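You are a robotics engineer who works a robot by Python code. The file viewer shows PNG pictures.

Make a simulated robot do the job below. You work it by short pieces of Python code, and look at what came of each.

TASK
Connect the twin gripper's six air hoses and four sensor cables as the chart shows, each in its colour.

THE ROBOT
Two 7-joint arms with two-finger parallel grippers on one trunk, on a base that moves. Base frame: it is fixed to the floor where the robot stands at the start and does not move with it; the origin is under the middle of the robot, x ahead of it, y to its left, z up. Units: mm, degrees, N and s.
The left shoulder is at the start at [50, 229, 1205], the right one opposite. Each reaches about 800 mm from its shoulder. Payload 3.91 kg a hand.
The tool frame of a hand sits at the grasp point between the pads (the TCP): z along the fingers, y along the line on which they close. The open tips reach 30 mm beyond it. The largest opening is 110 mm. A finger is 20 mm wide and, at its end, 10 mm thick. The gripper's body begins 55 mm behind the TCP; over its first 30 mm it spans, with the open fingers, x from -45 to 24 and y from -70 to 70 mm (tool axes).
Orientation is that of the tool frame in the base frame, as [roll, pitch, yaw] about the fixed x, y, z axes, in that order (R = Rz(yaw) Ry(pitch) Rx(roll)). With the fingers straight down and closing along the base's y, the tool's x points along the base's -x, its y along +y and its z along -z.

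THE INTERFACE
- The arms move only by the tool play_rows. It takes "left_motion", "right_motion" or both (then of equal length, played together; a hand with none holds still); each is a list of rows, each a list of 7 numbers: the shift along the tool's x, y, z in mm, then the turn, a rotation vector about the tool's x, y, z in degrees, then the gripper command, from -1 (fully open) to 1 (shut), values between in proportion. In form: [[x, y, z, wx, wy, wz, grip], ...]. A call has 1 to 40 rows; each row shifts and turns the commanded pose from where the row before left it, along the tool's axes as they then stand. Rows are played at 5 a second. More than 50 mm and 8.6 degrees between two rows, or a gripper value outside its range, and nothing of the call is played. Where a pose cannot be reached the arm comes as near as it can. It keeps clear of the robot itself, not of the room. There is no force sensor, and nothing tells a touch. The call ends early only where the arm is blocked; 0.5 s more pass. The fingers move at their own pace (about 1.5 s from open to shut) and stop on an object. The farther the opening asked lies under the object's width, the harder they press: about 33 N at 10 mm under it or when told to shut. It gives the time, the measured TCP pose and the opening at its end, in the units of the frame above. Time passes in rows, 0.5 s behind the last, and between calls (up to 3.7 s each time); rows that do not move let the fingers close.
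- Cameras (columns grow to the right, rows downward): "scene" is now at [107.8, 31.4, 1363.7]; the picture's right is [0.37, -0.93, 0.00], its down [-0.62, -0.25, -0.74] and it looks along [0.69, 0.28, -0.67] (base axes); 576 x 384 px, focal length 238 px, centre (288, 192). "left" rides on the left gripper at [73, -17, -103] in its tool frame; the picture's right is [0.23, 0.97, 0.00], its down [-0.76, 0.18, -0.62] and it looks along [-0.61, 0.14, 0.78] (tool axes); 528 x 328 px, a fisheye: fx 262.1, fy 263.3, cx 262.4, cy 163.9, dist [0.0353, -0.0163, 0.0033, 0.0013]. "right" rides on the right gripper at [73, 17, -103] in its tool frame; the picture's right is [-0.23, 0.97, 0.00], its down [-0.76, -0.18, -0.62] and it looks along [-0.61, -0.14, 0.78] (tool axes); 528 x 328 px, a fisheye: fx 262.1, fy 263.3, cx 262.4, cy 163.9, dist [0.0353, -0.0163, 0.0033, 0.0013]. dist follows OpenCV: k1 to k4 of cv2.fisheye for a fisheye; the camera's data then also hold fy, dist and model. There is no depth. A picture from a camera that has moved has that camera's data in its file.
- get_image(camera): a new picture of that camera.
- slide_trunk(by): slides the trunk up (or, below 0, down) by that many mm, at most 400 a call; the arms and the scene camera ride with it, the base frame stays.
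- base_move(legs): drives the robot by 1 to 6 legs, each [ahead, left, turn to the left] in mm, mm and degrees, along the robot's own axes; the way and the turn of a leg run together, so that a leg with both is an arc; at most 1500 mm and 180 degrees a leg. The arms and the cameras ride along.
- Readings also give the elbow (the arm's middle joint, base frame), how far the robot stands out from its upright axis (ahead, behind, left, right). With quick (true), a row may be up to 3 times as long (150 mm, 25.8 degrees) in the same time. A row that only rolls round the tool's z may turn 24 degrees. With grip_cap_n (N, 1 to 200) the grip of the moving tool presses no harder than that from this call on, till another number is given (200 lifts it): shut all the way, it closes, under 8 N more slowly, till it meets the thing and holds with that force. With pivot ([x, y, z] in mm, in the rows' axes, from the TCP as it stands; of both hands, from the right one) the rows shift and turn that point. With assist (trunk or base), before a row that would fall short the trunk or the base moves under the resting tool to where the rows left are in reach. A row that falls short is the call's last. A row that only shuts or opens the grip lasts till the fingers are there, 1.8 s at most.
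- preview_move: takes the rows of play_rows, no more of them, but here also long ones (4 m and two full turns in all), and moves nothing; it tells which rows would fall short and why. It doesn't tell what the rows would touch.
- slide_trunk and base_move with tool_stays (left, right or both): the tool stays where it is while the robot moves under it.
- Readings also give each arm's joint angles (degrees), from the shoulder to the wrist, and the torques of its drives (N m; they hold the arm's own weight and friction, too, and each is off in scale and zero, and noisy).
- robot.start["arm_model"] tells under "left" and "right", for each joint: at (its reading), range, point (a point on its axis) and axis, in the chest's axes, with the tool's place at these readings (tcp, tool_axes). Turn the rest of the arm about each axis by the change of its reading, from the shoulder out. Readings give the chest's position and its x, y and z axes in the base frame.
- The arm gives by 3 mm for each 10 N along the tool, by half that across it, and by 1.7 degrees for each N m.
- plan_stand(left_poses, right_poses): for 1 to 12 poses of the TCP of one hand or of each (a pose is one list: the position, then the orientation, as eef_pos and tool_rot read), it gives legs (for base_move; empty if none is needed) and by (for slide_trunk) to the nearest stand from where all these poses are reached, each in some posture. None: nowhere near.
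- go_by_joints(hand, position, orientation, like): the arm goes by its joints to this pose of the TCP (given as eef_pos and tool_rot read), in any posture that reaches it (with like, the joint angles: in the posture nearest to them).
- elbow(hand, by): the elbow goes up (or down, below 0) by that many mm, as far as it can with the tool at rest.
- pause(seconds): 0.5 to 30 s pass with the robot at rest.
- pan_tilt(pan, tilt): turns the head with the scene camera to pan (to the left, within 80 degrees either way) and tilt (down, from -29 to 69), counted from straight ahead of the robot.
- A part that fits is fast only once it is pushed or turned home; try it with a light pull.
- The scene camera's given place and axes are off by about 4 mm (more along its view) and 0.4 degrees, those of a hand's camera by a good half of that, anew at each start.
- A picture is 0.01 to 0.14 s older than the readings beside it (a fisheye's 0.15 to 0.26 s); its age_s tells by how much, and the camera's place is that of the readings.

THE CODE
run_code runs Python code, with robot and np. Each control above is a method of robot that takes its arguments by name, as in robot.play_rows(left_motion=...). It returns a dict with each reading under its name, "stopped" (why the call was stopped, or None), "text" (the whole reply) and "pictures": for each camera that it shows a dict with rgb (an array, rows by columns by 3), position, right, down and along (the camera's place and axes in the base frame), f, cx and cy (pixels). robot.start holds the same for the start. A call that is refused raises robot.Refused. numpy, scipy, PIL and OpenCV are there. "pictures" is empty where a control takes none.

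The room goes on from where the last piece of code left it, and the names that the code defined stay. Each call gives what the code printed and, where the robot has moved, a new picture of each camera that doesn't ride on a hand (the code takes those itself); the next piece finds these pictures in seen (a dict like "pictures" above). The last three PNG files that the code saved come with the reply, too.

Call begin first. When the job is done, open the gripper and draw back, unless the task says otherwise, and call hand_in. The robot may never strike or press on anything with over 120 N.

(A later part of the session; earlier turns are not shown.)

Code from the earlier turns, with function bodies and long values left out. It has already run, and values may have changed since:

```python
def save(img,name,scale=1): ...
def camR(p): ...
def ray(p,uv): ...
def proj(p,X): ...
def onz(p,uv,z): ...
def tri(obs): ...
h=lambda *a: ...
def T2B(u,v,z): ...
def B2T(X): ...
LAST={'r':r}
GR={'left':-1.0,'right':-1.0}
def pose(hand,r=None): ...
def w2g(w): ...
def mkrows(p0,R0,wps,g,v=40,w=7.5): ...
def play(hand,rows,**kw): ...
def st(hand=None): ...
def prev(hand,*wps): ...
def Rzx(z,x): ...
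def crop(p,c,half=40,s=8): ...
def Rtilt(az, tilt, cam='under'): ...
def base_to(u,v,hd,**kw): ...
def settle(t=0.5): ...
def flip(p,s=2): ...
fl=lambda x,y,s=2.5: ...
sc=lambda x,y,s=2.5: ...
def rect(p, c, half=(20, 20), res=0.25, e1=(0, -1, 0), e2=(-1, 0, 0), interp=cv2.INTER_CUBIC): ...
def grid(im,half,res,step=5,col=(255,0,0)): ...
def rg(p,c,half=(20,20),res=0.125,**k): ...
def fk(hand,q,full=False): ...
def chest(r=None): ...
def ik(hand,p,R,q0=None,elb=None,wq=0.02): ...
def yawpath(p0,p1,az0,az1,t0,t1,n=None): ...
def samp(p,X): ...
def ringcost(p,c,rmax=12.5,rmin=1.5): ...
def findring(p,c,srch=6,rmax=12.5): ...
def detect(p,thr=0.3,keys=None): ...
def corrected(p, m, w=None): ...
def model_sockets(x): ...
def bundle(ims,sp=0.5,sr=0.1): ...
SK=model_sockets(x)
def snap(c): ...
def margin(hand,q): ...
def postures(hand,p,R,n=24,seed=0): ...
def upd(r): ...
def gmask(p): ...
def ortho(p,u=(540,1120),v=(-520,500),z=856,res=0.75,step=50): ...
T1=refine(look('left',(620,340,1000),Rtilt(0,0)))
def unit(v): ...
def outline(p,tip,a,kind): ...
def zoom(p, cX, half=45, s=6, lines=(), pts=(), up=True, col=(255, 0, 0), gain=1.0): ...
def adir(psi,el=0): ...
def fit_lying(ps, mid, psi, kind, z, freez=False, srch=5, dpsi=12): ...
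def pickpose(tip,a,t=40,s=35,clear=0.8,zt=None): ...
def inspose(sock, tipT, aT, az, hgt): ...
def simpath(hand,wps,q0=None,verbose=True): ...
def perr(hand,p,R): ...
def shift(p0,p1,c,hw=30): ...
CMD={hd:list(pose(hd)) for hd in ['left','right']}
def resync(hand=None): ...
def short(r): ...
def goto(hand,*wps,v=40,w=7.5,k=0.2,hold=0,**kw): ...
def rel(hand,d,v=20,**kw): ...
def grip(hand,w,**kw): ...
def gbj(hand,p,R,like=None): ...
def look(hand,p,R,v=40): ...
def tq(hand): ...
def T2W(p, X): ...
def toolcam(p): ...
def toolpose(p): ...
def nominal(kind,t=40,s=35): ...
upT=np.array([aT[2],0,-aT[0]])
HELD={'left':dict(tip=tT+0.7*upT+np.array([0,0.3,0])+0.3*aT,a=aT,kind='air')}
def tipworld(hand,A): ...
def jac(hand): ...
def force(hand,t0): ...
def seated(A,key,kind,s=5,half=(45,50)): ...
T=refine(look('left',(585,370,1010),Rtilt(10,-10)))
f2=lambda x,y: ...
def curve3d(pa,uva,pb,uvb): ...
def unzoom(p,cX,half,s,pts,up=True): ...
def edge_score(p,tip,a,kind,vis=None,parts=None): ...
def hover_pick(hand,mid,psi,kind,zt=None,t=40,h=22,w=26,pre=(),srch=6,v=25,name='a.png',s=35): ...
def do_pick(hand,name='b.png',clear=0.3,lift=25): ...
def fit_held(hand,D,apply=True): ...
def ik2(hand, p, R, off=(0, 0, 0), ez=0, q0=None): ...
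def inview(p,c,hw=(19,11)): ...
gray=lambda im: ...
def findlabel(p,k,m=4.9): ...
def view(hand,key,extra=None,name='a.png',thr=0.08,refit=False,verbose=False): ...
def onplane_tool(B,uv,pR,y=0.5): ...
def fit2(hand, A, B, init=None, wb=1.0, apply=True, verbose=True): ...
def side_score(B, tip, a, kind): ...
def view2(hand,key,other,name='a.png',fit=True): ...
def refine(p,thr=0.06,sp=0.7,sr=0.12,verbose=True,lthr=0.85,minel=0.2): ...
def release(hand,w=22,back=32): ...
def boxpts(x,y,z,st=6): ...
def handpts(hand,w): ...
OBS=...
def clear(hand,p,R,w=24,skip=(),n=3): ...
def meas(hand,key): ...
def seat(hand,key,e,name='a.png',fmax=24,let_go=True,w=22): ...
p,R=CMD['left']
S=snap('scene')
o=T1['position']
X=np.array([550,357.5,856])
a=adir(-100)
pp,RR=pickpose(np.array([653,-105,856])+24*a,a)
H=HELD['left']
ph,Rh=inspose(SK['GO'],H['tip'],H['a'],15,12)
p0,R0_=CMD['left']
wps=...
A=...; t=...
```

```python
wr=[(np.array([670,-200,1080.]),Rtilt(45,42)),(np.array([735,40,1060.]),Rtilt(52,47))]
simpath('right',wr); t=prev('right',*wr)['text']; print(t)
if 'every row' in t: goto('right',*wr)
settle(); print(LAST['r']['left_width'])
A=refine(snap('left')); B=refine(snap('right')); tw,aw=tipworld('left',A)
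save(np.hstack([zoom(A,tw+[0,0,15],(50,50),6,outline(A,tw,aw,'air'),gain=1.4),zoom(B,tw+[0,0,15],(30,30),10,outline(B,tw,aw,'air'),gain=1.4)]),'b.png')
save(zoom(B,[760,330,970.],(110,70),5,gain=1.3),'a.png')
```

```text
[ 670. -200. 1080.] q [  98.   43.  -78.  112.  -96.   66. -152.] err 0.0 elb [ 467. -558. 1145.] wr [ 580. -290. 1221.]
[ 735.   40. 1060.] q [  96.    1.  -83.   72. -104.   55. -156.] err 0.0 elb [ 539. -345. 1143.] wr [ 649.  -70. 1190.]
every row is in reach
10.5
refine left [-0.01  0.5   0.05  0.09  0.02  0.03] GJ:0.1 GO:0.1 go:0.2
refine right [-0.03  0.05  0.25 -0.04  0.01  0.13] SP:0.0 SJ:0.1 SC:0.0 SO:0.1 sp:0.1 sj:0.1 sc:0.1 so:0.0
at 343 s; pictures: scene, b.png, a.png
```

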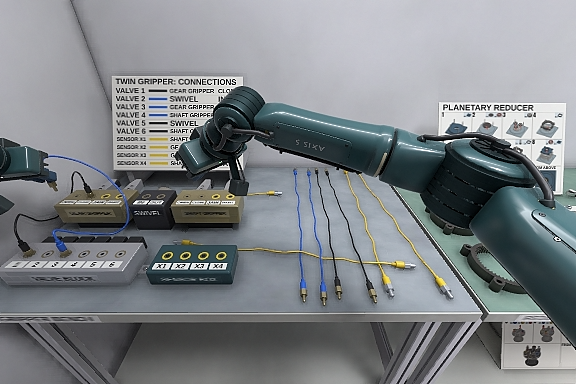

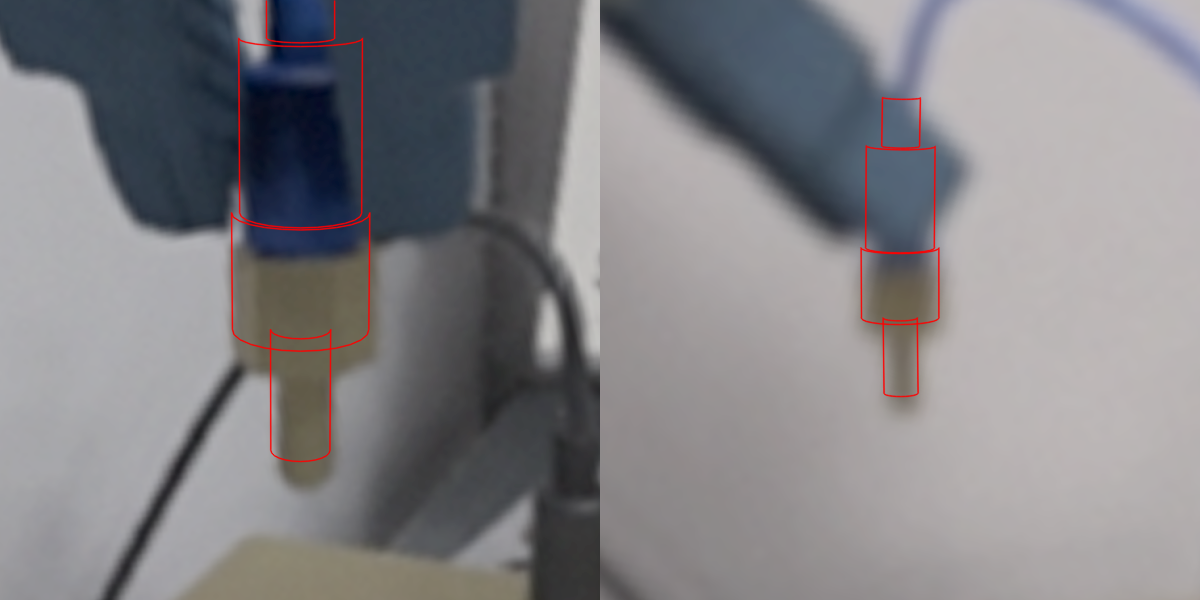

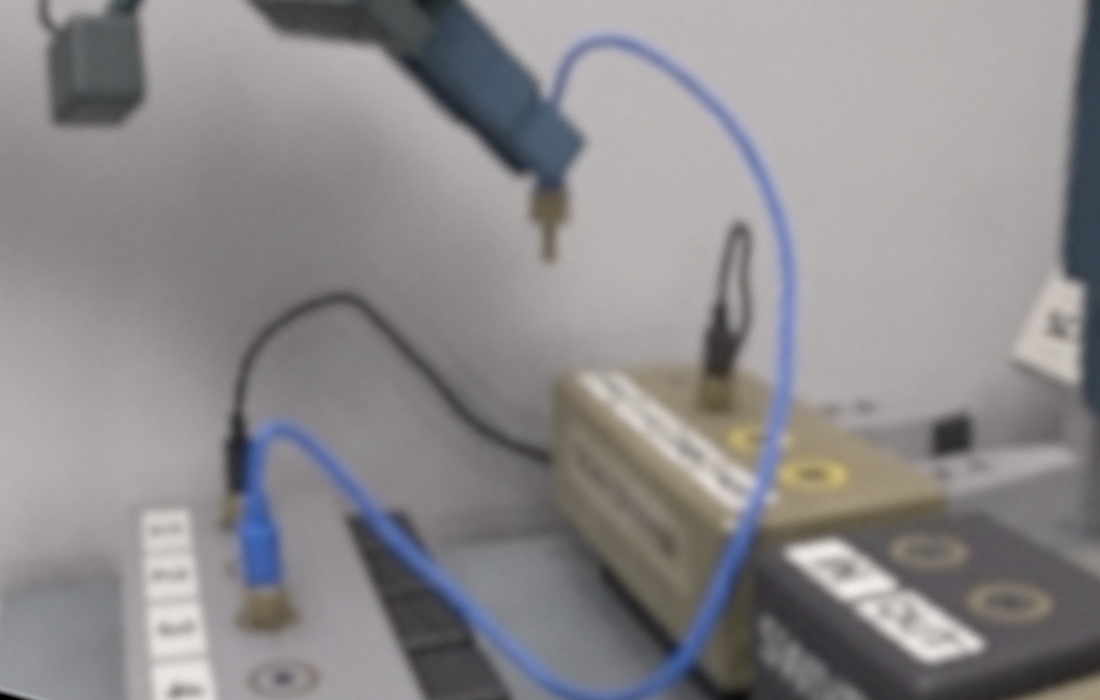

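```python
fit2('left',A,B,(H['tip']+3*H['a'],H['a']))
print(H['tip'],nominal('air'))
x1=fit_held('left',A,apply=False)
settle(3); A2=snap('left'); x2=fit_held('left',A2,apply=False)
q=toolcam(A); c=proj(q,H['tip']-18*H['a']); print(shift(A,A2,c,14),LAST['r']['left_width'])
```

```text
fit2 along,side,across,lean,pitch [ 0.01  0.72  0.02 -0.15 -0.8 ] -> tool tilt 49.2 tip [24.46  0.68 51.73]
[24.46  0.68 51.73] (array([20.67,  0.  , 48.9 ]), array([0.77, 0.  , 0.64]))
held: along, side, lean [0.23 0.69 0.  ] 10.1
held: along, side, lean [0.28 0.65 0.1 ] 10.0
[ 0.01 -0.03] 10.5
at 346 s; pictures: scene
```

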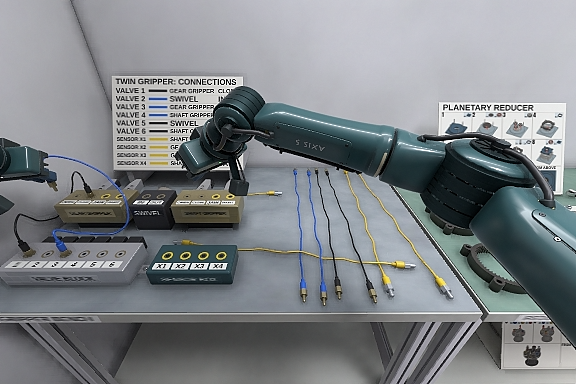

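```python
goto('right',(np.array([700,-60,1080.]),Rtilt(50,50)))
def rearpose(hand,rear,az):
    H=HELD[hand]; return inspose(np.asarray(rear,float)-[0,0,49.5],H['tip'],H['a'],az,0)
wps=[rearpose('left',(740,370,1160),25),rearpose('left',(690,370,1260),40),rearpose('left',(670,400,1325),50)]
for w_ in wps: print(clear('left',*w_,12,n=1))
simpath('left',wps); t=prev('left',*wps)['text']; print(t)
r=upd(robot.pan_tilt(pan=35,tilt=25))
if 'every row' in t:
    goto('left',*wps,v=15,w=4); settle(); st('left'); A=snap('left'); fit_held('left',A,apply=False)
```

```text
[(71.6, 'body', 'wall')]
[(91.8, 'body', 'wall')]
[(69.0, 'finger', 'wall')]
[ 719.  359. 1163.] q [ 132.   72. -108.   93. -111.   76. -135.] err 0.0 elb [ 324.  386. 1176.] wr [ 589.  298. 1287.]
[ 673.  354. 1263.] q [ 142.   64. -106.   88. -112.   96. -127.] err 0.0 elb [ 333.  367. 1224.] wr [ 563.  262. 1387.]
[ 656.  382. 1328.] q [ 147.   56. -106.   74. -114.  103. -130.] err 0.0 elb [ 343.  343. 1260.] wr [ 563.  271. 1452.]
every row is in reach
left p [ 655.84  381.73 1328.4 ] z [ 0.49  0.58 -0.65] x [-0.42 -0.5  -0.76] w 10.5 elb [ 347.79  344.57 1258.1 ] q [144.9, 56.1, -103.7, 74.6, -115.8, 103.8, -130.1]
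held: along, side, lean [0.29 0.56 0.44] 10.9
at 354 s; pictures: scene
```

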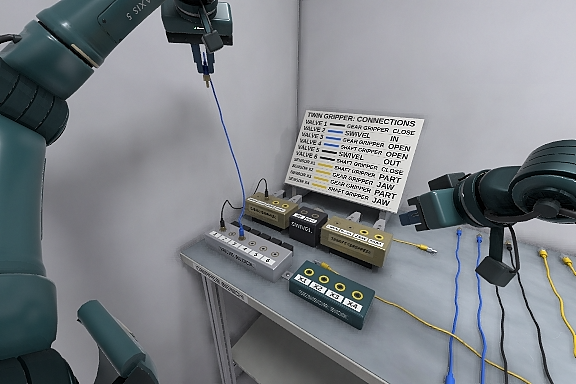

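```python
wps=[rearpose('left',(690,440,1290),55),rearpose('left',(730,445,1200),55),rearpose('left',(765,440,1110),45)]
for w_ in wps: print(clear('left',*w_,12,n=1))
t=prev('left',*wps)['text']; print(t)
r=upd(robot.pan_tilt(pan=35,tilt=32))
if 'every row' in t:
    goto('left',*wps,v=12,w=4); settle(); st('left'); A=snap('left'); fit_held('left',A,apply=False)
    B=snap('right'); save(zoom(B,[740,400,1000.],(100,75),5,gain=1.3),'a.png')
    S=snap('scene'); save(zoom(S,[740,400,980.],(70,70),6,gain=1.2),'b.png')
```

```text
[(29.7, 'finger', 'wall')]
[(24.7, 'finger', 'wall')]
[(28.4, 'finger', 'wall')]
every row is in reach
left p [ 750.85  422.6  1112.3 ] z [ 0.53  0.54 -0.65] x [-0.46 -0.46 -0.76] w 10.5 elb [ 358.37  371.13 1172.9 ] q [122.3, 66.2, -110.7, 81.2, -121.3, 75.0, -119.5]
held: along, side, lean [0.22 0.51 0.6 ] 10.6
at 360 s; pictures: scene, a.png, b.png
```

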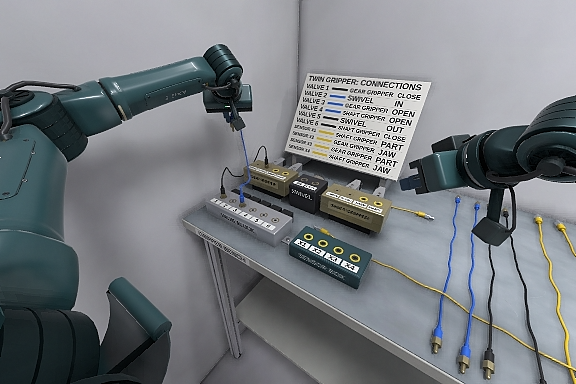

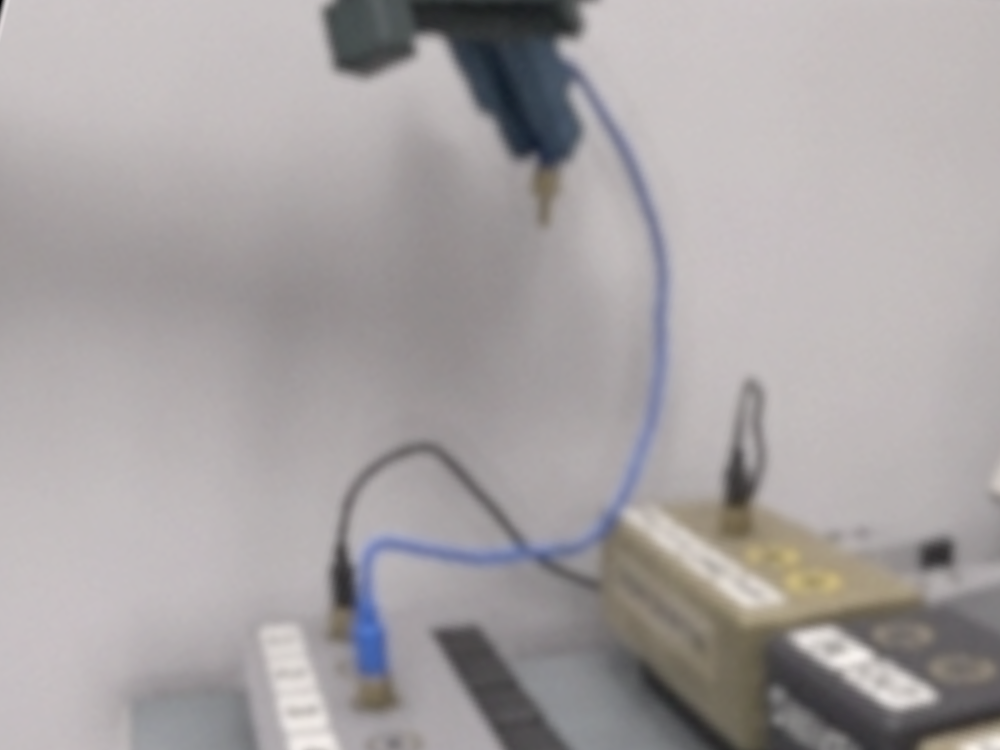

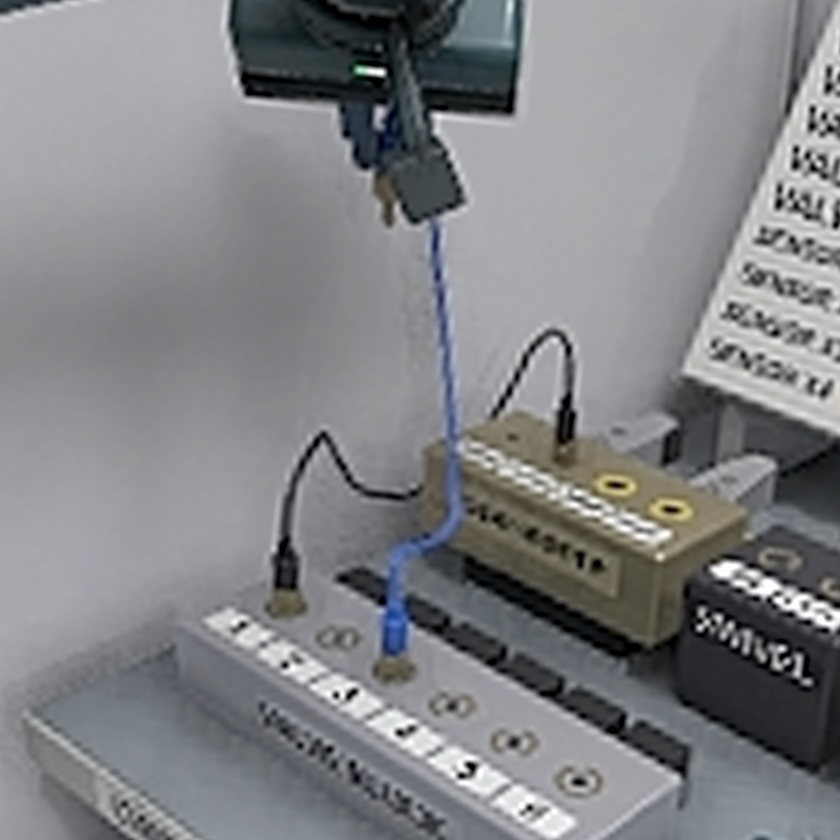

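```python
wps=[rearpose('left',(735,435,1070),45),rearpose('left',(735,430,1015),40),rearpose('left',(785,420,1010),25)]
for w_ in wps: print(clear('left',*w_,12,n=2))
t=prev('left',*wps)['text']; print(t)
if 'every row' in t:
    goto('left',*wps,v=10,w=4); settle(); st('left'); A=snap('left'); fit_held('left',A,apply=False)
    B=snap('right'); save(zoom(B,[760,400,960.],(90,60),6,gain=1.3),'a.png')
    save(A['rgb'][::-1,::-1].copy(),'b.png',2)
```

```text
[(33.4, 'finger', 'wall'), (34.0, 'body', 'wall')]
[(31.8, 'body', 'wall'), (38.0, 'finger', 'wall')]
[(21.6, 'body', 'wall'), (46.9, 'finger', 'plugGC')]
every row is in reach
left p [ 763.27  411.25 1013.7 ] z [ 0.69  0.32 -0.65] x [-0.59 -0.27 -0.76] w 10.5 elb [ 340.04  385.35 1141.2 ] q [113.1, 73.5, -114.4, 86.1, -119.4, 50.9, -129.9]
held: along, side, lean [0.28 0.56 0.38] 9.7
at 364 s; pictures: scene, a.png, b.png
```

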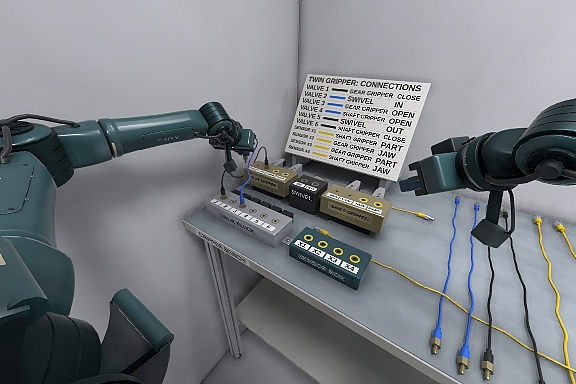

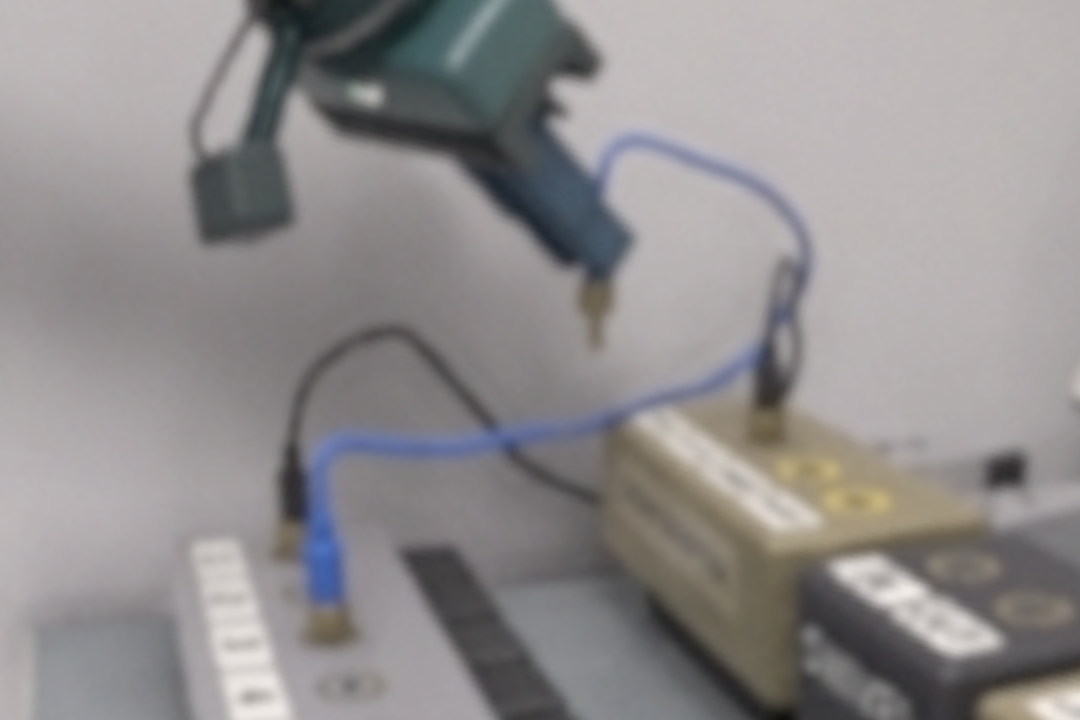

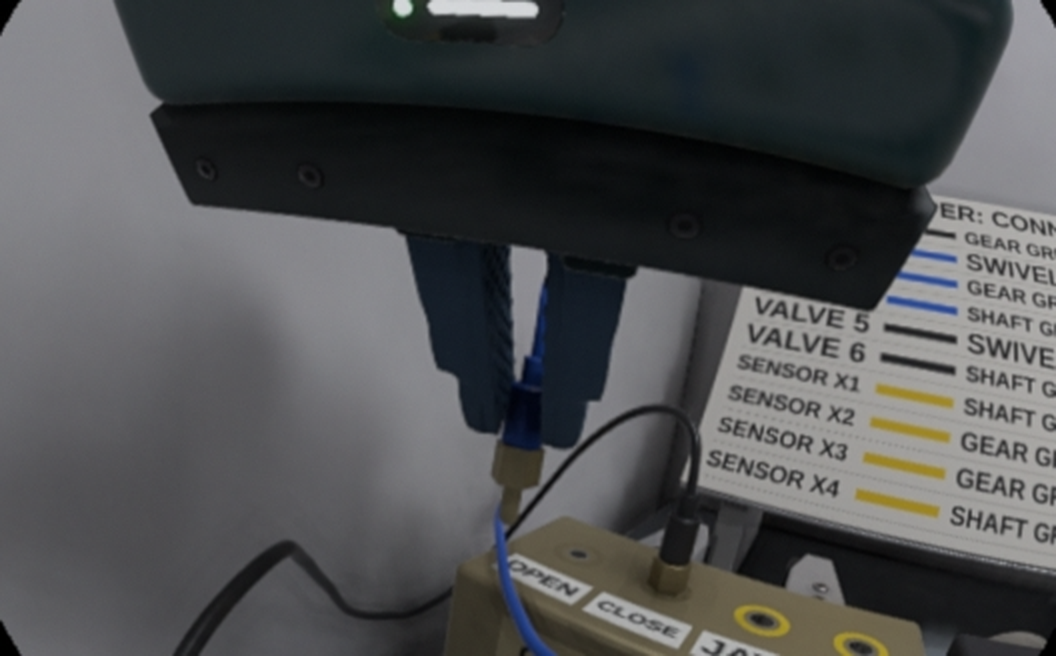

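```python
ph,Rh=inspose(SK['GO'],H['tip'],H['a'],15,12); print(clear('left',ph-[0,0,24],Rh,12,n=3))
goto('left',(ph+[0,1,14],Rh),(ph+[0,1,0],Rh),v=8,w=4)
goto('right',(np.array([735,40,1055.]),Rtilt(52,47))); settle()
e=view2('left','GO','right')
B=LAST['B']; save(zoom(B,[790,400,970.],(80,55),6,gain=1.3),'b.png')
```

```text
[(5.0, 'finger', 'plugGC'), (12.5, 'finger', 'gear'), (13.0, 'body', 'wall')]
fit2 along,side,across,lean,pitch [-0.38  0.64  0.71  0.15 -3.24] -> tool tilt 46.0 tip [23.94  0.69 51.7 ]
tip-socket [ 1.12  0.31 11.98] axis [ 0.05  0.02 -1.  ] true-cmd [ 0.58 -0.91 -0.39] 3 9 marks
at 368 s; pictures: scene, a.png, b.png
```

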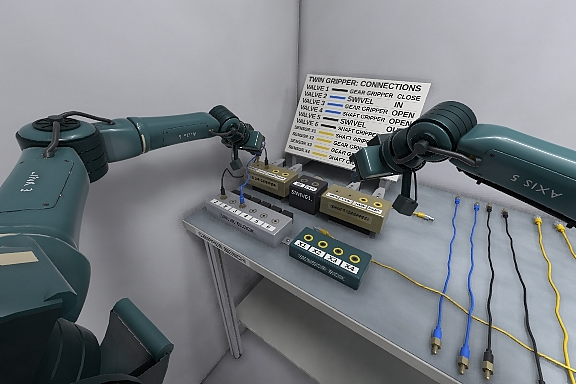

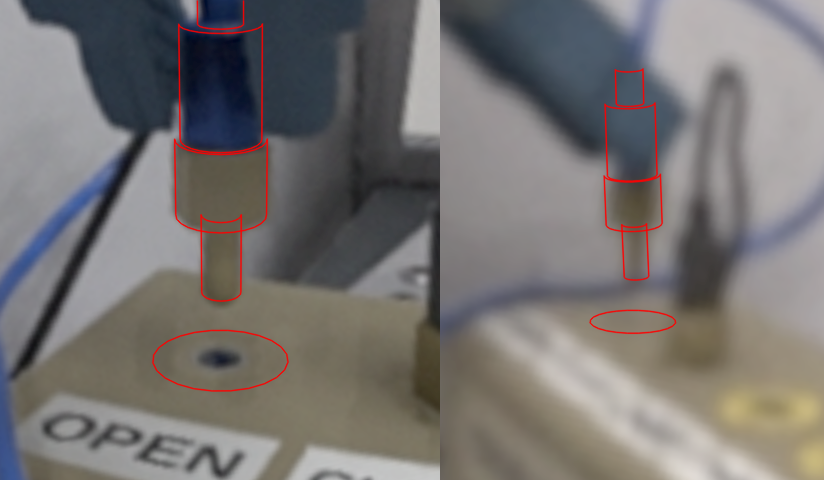

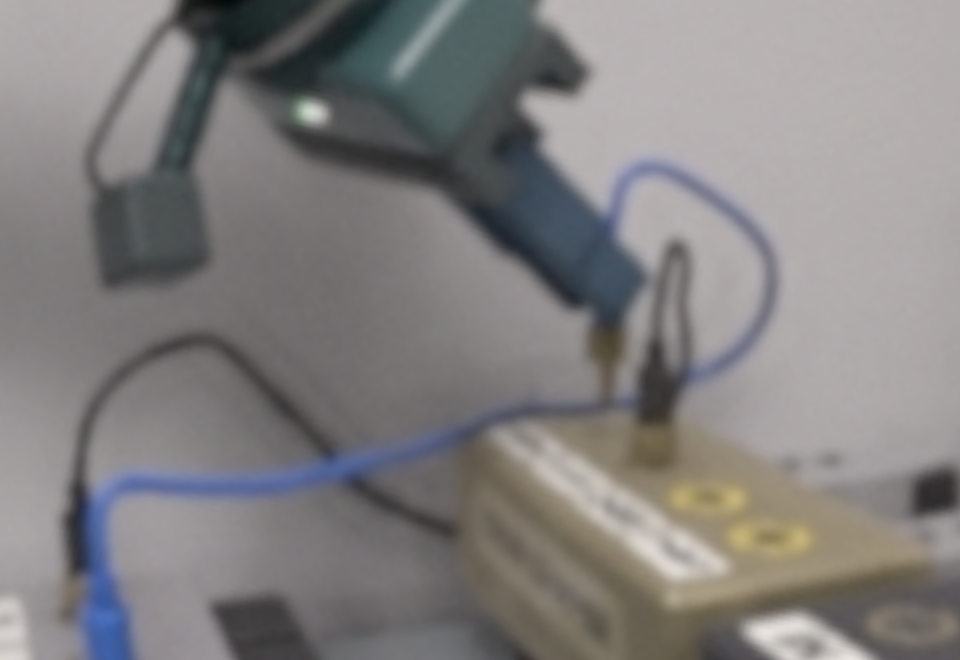

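```python
seat('left','GO',e,w=19)
```

```text
above [ 0.4  -0.06  3.32] 4
entered [-0.   -0.02 -4.93] F [0.64 0.95 2.97] 4
push [ 0.47  0.09 -7.28] give 7.3 F [0.52 1.76 8.93] 4
push [  0.64   0.2  -12.3 ] give 7.2 F [2.05 2.78 9.45] 5
push [  1.51   0.21 -13.19] give 10.3 F [ 1.89  3.38 13.39] 4
push [  1.83   0.29 -13.85] give 12.6 F [ 1.15  3.62 15.9 ] 4
held: along, side, lean [-2.05  0.52  0.27] 6.2
pull [  0.06   0.08 -14.22] give -2.6 F [ 1.64  0.31 -5.01] 5
SEATED GO 5
at 382 s; pictures: scene, a.png
```

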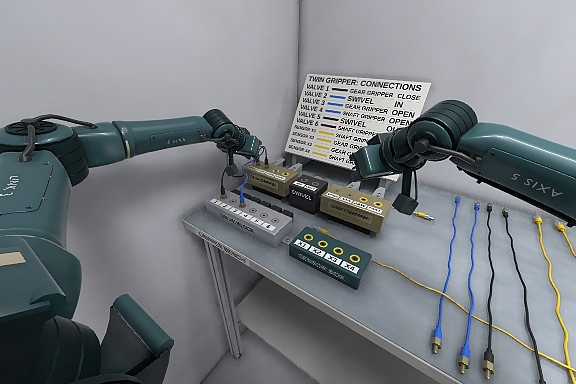

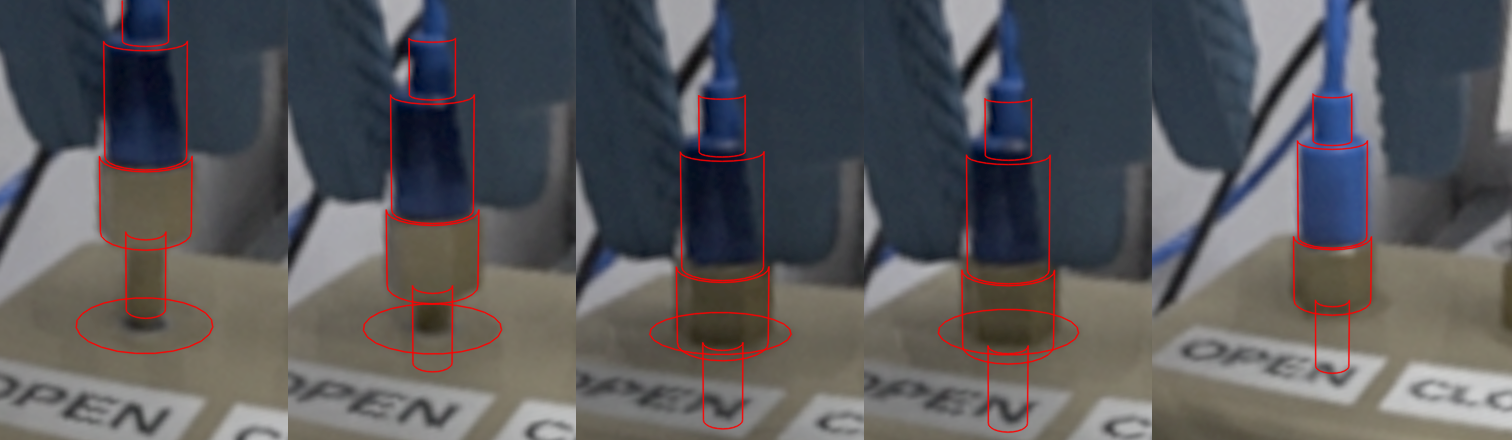

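```python
p,R=CMD['left']
goto('left',(p-R[:,2]*30+[0,0,30],R),(np.array([690,330,1120.]),Rtilt(20,35)),(np.array([600,280,1130.]),Rtilt(25,20)),v=25)
GR['right']=-1.0
goto('right',(np.array([690,-150,1080.]),Rtilt(35,30)))
A=look('right',(710,-280,960),Rtilt(10,0)); st('right')
r=upd(robot.pan_tilt(pan=5,tilt=40))
save(ortho(A,(560,760),(-480,-120),res=0.3,step=20),'a.png')
```

```text
right p [ 711.09 -279.02  959.5 ] z [-0.  0. -1.] x [-0.98 -0.18  0.  ] w 110.1 elb [ 507.62 -496.93 1133.1 ] q [96.1, 29.9, -91.3, 81.0, -84.8, 92.5, -139.4]
at 391 s; pictures: scene, a.png
```

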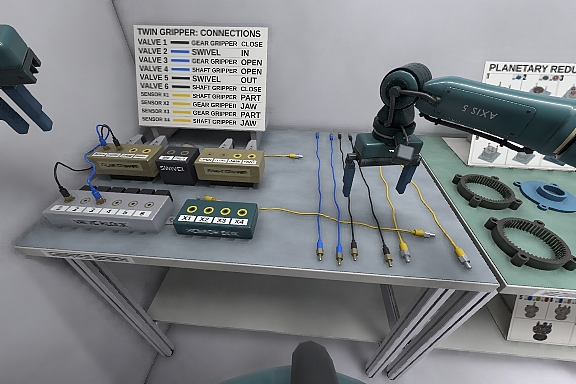

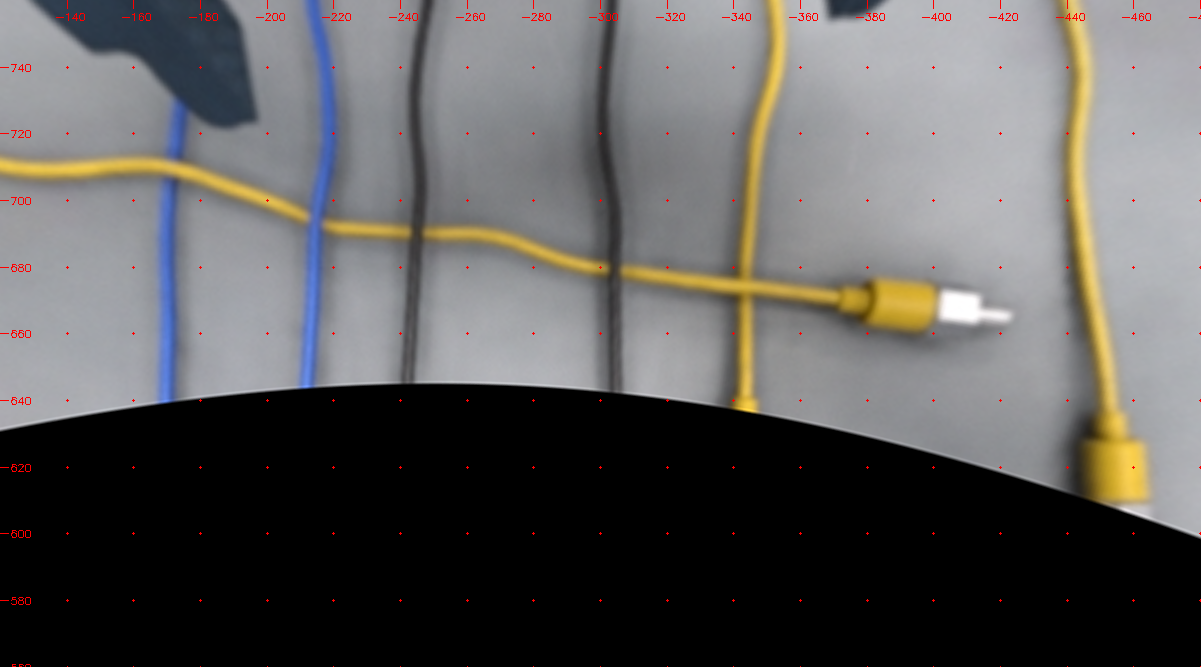

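```python
def go(hand,*wps,v=30,w=6,show=False,**kw):
    if show: simpath(hand,wps)
    p0,R0=CMD[hand]
    t=robot.preview_move(**{hand+'_motion':mkrows(p0,R0,[(np.asarray(p,float),R) for p,R in wps],GR[hand],1e4,90)})['text']
    if 'every row' not in t:
        print('PREVIEW:',t); simpath(hand,wps); raise RuntimeError('not in reach')
    if not goto(hand,*wps,v=v,w=w,**kw): raise RuntimeError('fell short')
def base(u,v,hd=0,stay=None):
    kw={'tool_stays':stay} if stay else {}
    base_to(u,v,hd,**kw); settle(); resync()
def trunk(z,stay='both'):
    by=float(z-chest()[0][2]); kw={'tool_stays':stay} if stay else {}
    upd(robot.slide_trunk(by=by,**kw)); resync()
go('right',(np.array([640,-400,1060.]),Rtilt(10,5)),(np.array([520,-520,1090.]),Rtilt(0,10)))
base(262,-150)
a=adir(180); pp,RR=pickpose(np.array([600,-208,856])+24*a,a); print(clear('left',pp,RR,22))
go('left',(np.array([650,100,1100.]),Rtilt(15,0)),(pp+[0,30,110],Rtilt(0,-30)),show=True)
hover_pick('left',(600,-208),180,'air',w=22,srch=9); st('left')
```

```text
base [ 265.63 -147.32] -0.5 [443.0, 295.0, 585.0, 597.0]
[(40.7, 'body', 'table'), (84.4, 'wrist', 'table'), (117.1, 'body', 'sbox')]
[ 650.  100. 1100.] q [ 130.   57. -104.  110.  -63.  102. -111.] err 0.0 elb [ 463.  325. 1221.] wr [ 650.  100. 1290.]
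[ 623. -178.  991.] q [ 105.    9. -100.   84.  -46.   93. -107.] err 0.0 elb [ 615.  103. 1180.] wr [ 718. -178. 1156.]
plug [ 598.23 -208.14  175.68] score 17.0 refined True true-cmd [ 0.36 -1.15  0.72]
left p [ 622.49 -208.56  903.1 ] z [-0.64 -0.   -0.77] x [-0.77 -0.    0.64] w 21.7 elb [ 625.91   60.01 1115.9 ] q [93.2, 0.2, -105.5, 70.9, -44.7, 92.0, -114.1]
at 401 s; pictures: scene, a.png
```

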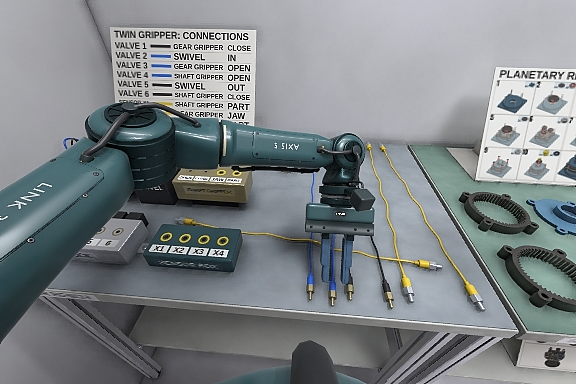

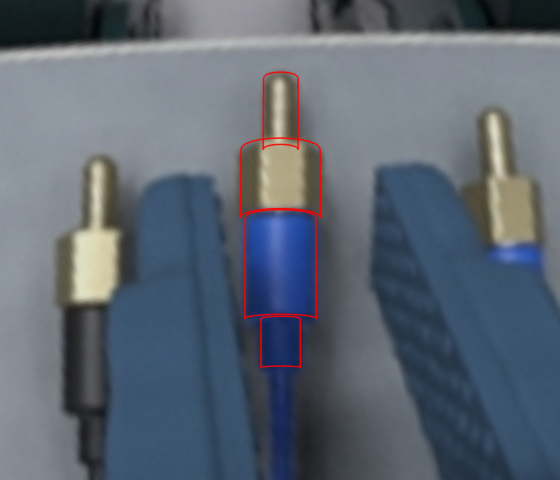

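```python
LAST['pk']['s']=34
do_pick('left',clear=-1.2)
p0,R0_=CMD['left']
go('left',(p0+[10,5,90],Rtilt(0,-35)),(np.array([690,-190,1100.]),Rtilt(0,-5)),(np.array([740,-190,1180.]),Rtilt(0,30)),v=20,w=5,show=True)
trunk(1200); r=upd(robot.pan_tilt(pan=0,tilt=32))
A=snap('left'); fit_held('left',A,apply=False)
```

```text
F down [0.93 0.63 3.16]
width 10.6 10.6
held: along, side, lean [ 1.11  0.57 -0.67] 11.3
[ 630. -204.  993.] q [ 103.    3. -100.   74.  -42.   97. -109.] err 0.0 elb [ 618.   70. 1170.] wr [ 739. -204. 1149.]
[ 690. -190. 1100.] q [ 121.    5.  -98.   75.  -55.   96. -111.] err 0.0 elb [ 584.   83. 1259.] wr [ 706. -190. 1289.]
[ 740. -190. 1180.] q [ 133.    6. -100.   81.  -76.   84. -107.] err 0.0 elb [ 543.   91. 1314.] wr [ 645. -190. 1345.]
held: along, side, lean [-0.21  0.52 -0.11] 9.8
at 413 s; pictures: scene, b.png
```

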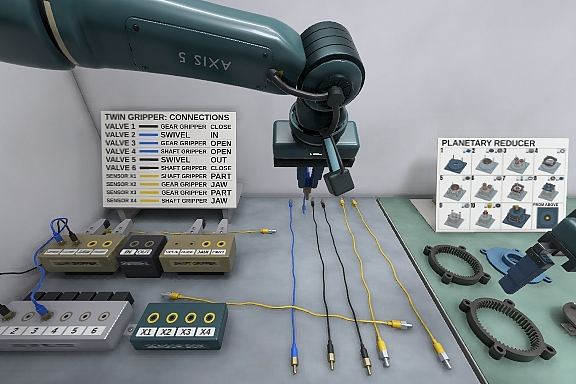

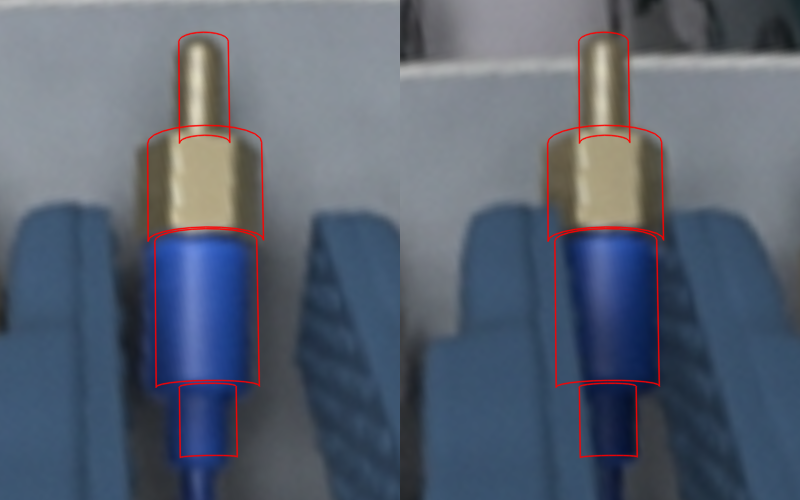

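```python
H=HELD['left']
go('left',(np.array([770,-190,1290.]),Rtilt(0,48)),(np.array([760,-185,1370.]),Rtilt(0,50)),v=12,w=4,show=True)
base(200,-150,stay='left')
go('left',(np.array([600,-135,1365.]),Rtilt(0,50)),v=10); settle(3); st('left')
GR['right']=-1
go('right',(np.array([640,-380,1060.]),Rtilt(40,40)))
settle(2); S=snap('scene'); B=snap('right'); A=snap('left'); fit_held('left',A,apply=False)
def blobs(p,c0,color,half=45):
    im=p['rgb'].astype(int); r_,g_,b_=im[...,0],im[...,1],im[...,2]
    return None
g=CMD['left'][0]+[62,10,-484]
save(np.hstack([zoom(S,g,(40,40),6,pts=[proj(S,g)]),zoom(B,g,(60,60),4,pts=[proj(B,g)])]),'a.png')
```

```text
[ 770. -190. 1290.] q [ 138.    6. -106.   87.  -89.   74.  -99.] err 0.0 elb [ 525.   92. 1425.] wr [ 629. -190. 1417.]
[ 760. -185. 1370.] q [ 143.    6. -102.   79.  -84.   79. -108.] err 0.0 elb [ 503.   90. 1443.] wr [ 614. -185. 1492.]
base [ 195.9  -150.87] -0.40000000000000213 [593.0, 295.0, 295.0, 601.0]
left p [ 600.42 -132.71 1365.4 ] z [ 0.77  0.   -0.64] x [-0.64 -0.   -0.77] w 10.6 elb [ 396.98  159.94 1459.2 ] q [151.1, 19.5, -97.6, 103.0, -80.6, 84.1, -97.3]
held: along, side, lean [0.12 0.58 0.46] 10.6
at 435 s; pictures: scene, a.png
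```

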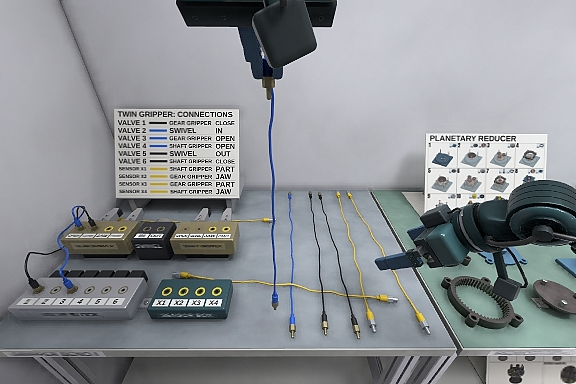

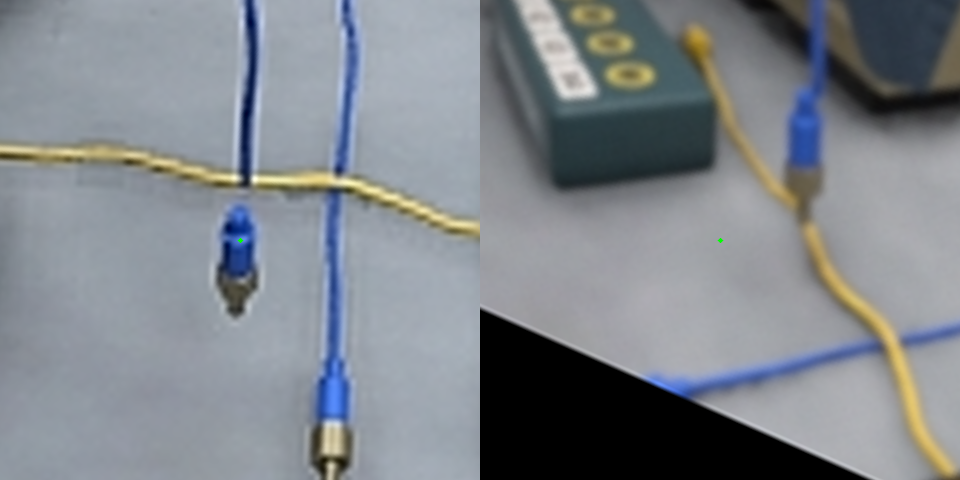

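```python
def arc(hand,tr,rear0,rear1,az0,az1,L=418,n=5):
    # waypoints of the held plug's rear from above the lying plug to rear1, about L from the lying plug's rear
    tr=np.array(tr,float); d0=np.array(rear0)-tr; d1=np.array(rear1)-tr; out=[]
    for k in range(1,n+1):
        f=k/n; d=unit(unit(d0)*(1-f)+unit(d1)*f); r_=L if k<n else np.linalg.norm(d1)
        if k==n-1: r_=(L+np.linalg.norm(d1))/2
        out.append(rearpose(hand,tr+d*r_,az0+(az1-az0)*f))
    return out
def heldrear(hand):
    H=HELD[hand]; p,R=CMD[hand]; return p+R@(H['tip']-49.5*H['a'])
settle(3)
p0,R0_=CMD['left']
go('left',(p0+[0,0,-39],R0_),v=6); settle()
go('left',(p0+[35,60,-66],R0_),v=10)
wps=arc('left',(675,-82,856),heldrear('left'),SK['WI']+[0,0,49.5+60],0,15)
go('left',*wps[:3],v=14,show=True)
trunk(1107)
go('left',*wps[3:],v=14)
ph,Rh=inspose(SK['WI'],H['tip'],H['a'],15,12); print(clear('left',ph-[0,0,24],Rh,22))
go('left',(ph,Rh),v=10); st('left')
GR['right']=w2g(2)
go('right',(np.array([670,-200,1080.]),Rtilt(45,42)),(np.array([735,-40,1055.]),Rtilt(50,47))); settle()
e=view2('left','WI','right')
```

```text
[ 676.   -4. 1264.] q [ 142.   40. -112.  119.  -99.   74.  -99.] err 0.0 elb [ 410.  262. 1395.] wr [ 530.  -13. 1386.]
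[ 720.   74. 1234.] q [ 138.   50. -118.  115. -107.   69. -106.] err 0.0 elb [ 400.  302. 1357.] wr [ 575.   57. 1356.]
[ 763.  147. 1182.] q [ 132.   56. -124.  109. -115.   61. -111.] err 0.0 elb [ 397.  325. 1320.] wr [ 619.  123. 1304.]
[(7.5, 'finger', 'swivel'), (29.2, 'finger', 'gear'), (31.3, 'finger', 'jaws')]
left p [815.51 227.04 990.5 ] z [ 0.74  0.2  -0.64] x [-0.62 -0.16 -0.77] w 10.6 elb [ 416.26  331.45 1172.1 ] q [116.1, 57.9, -124.2, 95.6, -125.5, 50.0, -109.7]
fit2 along,side,across,lean,pitch [-1.39  0.46  1.33  0.26 -5.97] -> tool tilt 44.0 tip [19.59  0.54 48.05]
tip-socket [ 1.38 -0.21 13.58] axis [ 0.1   0.04 -0.99] true-cmd [ 0.51 -0.54 -0.08] 6 4 marks
at 459 s; pictures: scene, a.png
```

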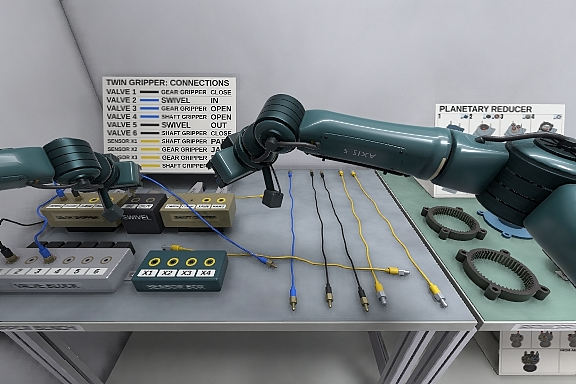

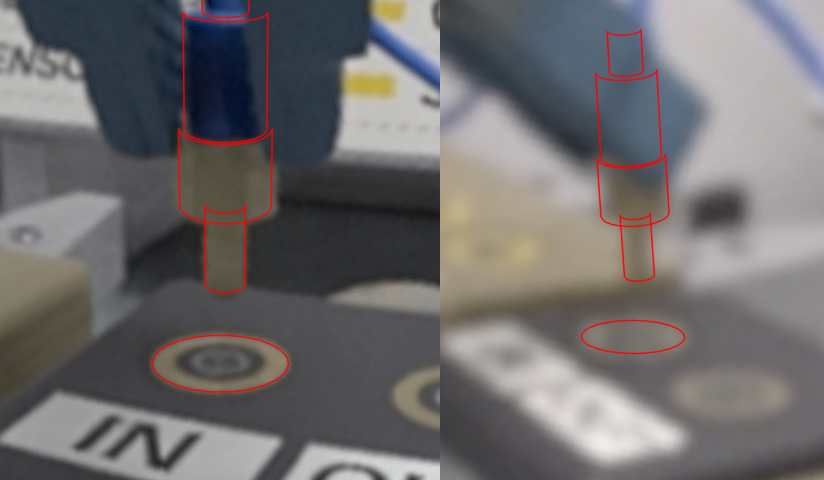

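```python
tT,aT=nominal('air',40,34); H['tip']=tT+0.5*upT+1.1*aT+[0,.5,0]; H['a']=aT.copy()
rel('left',[0,0,25],v=10); settle()
e=view2('left','WI','right',None); A,B=LAST['A'],LAST['B']; tw,aw=tipworld('left',A)
save(np.hstack([zoom(A,tw+[0,0,18],(40,50),5,outline(A,tw,aw,'air'),gain=1.4),zoom(B,tw+[0,0,18],(25,31),8,outline(B,tw,aw,'air'),gain=1.4)[:500].repeat(1,0)[:496].copy() if False else np.pad(zoom(B,tw+[0,0,18],(25,31),8,outline(B,tw,aw,'air'),gain=1.4),((2,2),(0,0),(0,0)))]),'a.png')
```

```text
fit2 along,side,across,lean,pitch [-0.48  0.44  0.54 -0.04 -0.49] -> tool tilt 49.5 tip [20.95  0.42 47.98]
tip-socket [ 0.17 -0.74 37.57] axis [ 0.01  0.01 -1.  ] true-cmd [ 0.19 -0.71 -0.08] 7 4 marks
at 461 s; pictures: scene, a.png
```

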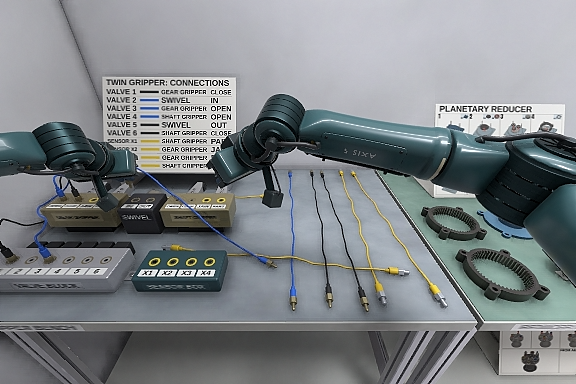

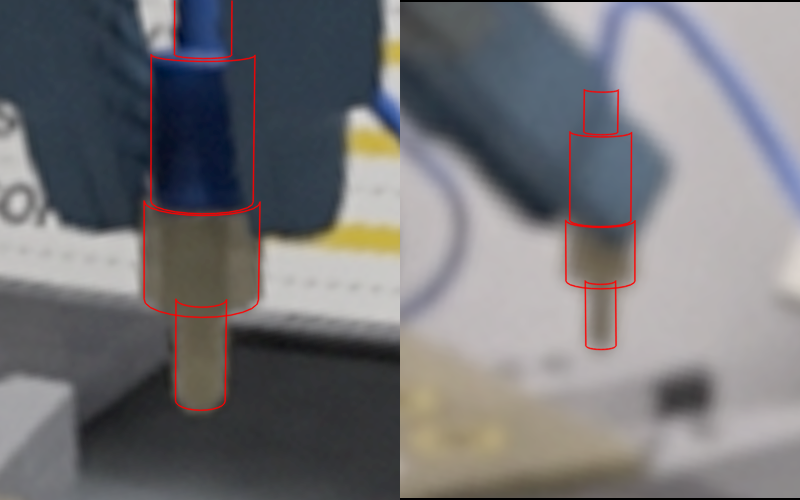

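```python
def finish(hand,key,e,**kw):
    rel(hand,[-e[0],-e[1],-(e[2]-12)],v=8); e,d,n=meas(hand,key); print('hover',e,n)
    return seat(hand,key,e,**kw)
finish('left','WI',e)
```

```text
hover [-0.45  0.97 11.98] 6
above [-0.27 -0.64  3.3 ] 7
entered [-0.01 -0.21 -5.57] F [0.6  0.48 3.04] 7
push [ 0.27 -0.12 -7.9 ] give 6.8 F [-2.74  1.64 10.57] 6
push [  0.49   0.02 -12.27] give 7.5 F [-1.48  0.61 10.26] 5
push [  0.66   0.14 -12.33] give 11.2 F [-0.01  0.79 13.19] 5
push [  0.82   0.14 -12.36] give 14.0 F [-0.29  2.51 17.52] 5
held: along, side, lean [-0.58  0.53  1.37] 5.7
pull [  0.86   0.28 -12.45] give -2.3 F [ 2.09 -0.73 -7.31] 5
SEATED WI 6
at 476 s; pictures: scene, a.png
```

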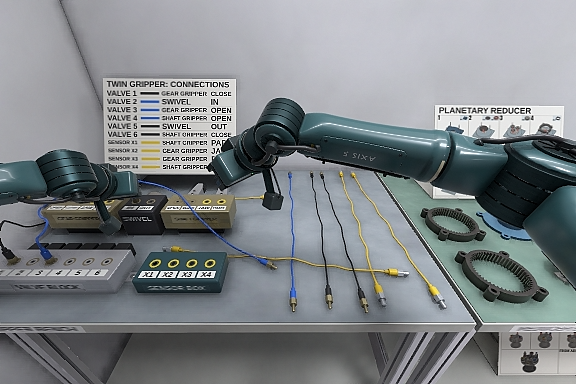

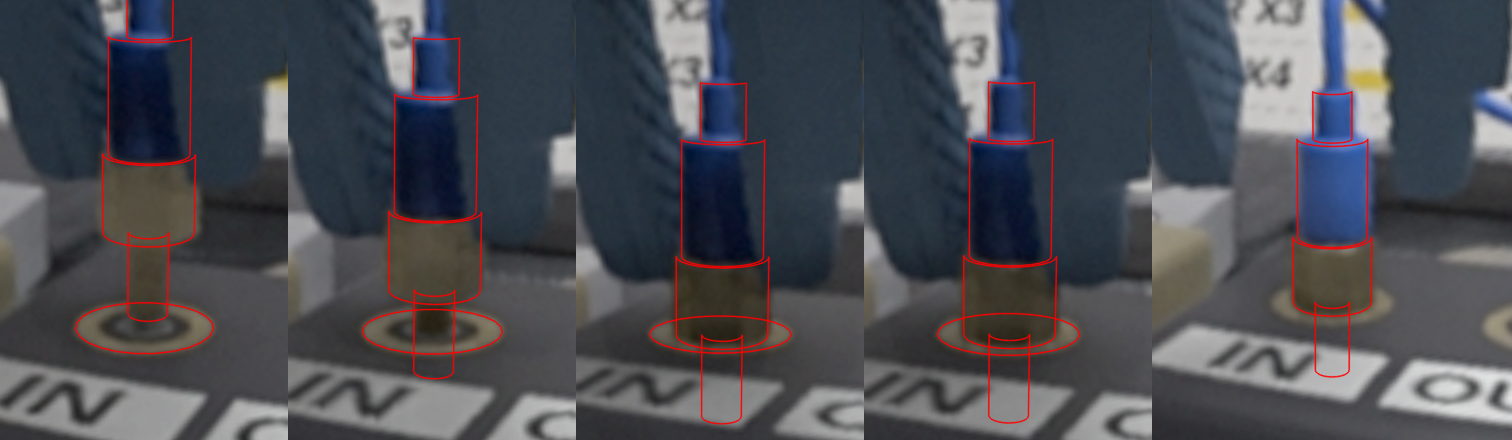

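```python
def park_right(): go('right',(np.array([670,-220,1090.]),Rtilt(45,40)),(np.array([600,-420,1080.]),Rtilt(20,25)))
def backout(hand,d=35,up=70):
    p,R=CMD[hand]; hz=unit(R[:,2]*[1,1,0]); q=p-hz*d+[0,0,10]
    go(hand,(q,R),(q+[0,0,up],R),v=20)
park_right(); backout('left')
GR['left']=w2g(34)
go('left',(np.array([700,80,1090.]),Rtilt(35,10)),(np.array([675,-70,1000.]),Rtilt(60,-30)),v=30); settle()
A=refine(snap('left')); save(ortho(A,(600,780),(-200,20),res=0.35,step=20),'b.png')
S=snap('scene'); save(S['rgb'][170:300,120:330],'c.png',4)
```

```text
refine: failed [] []
at 485 s; pictures: scene, b.png, c.png
```

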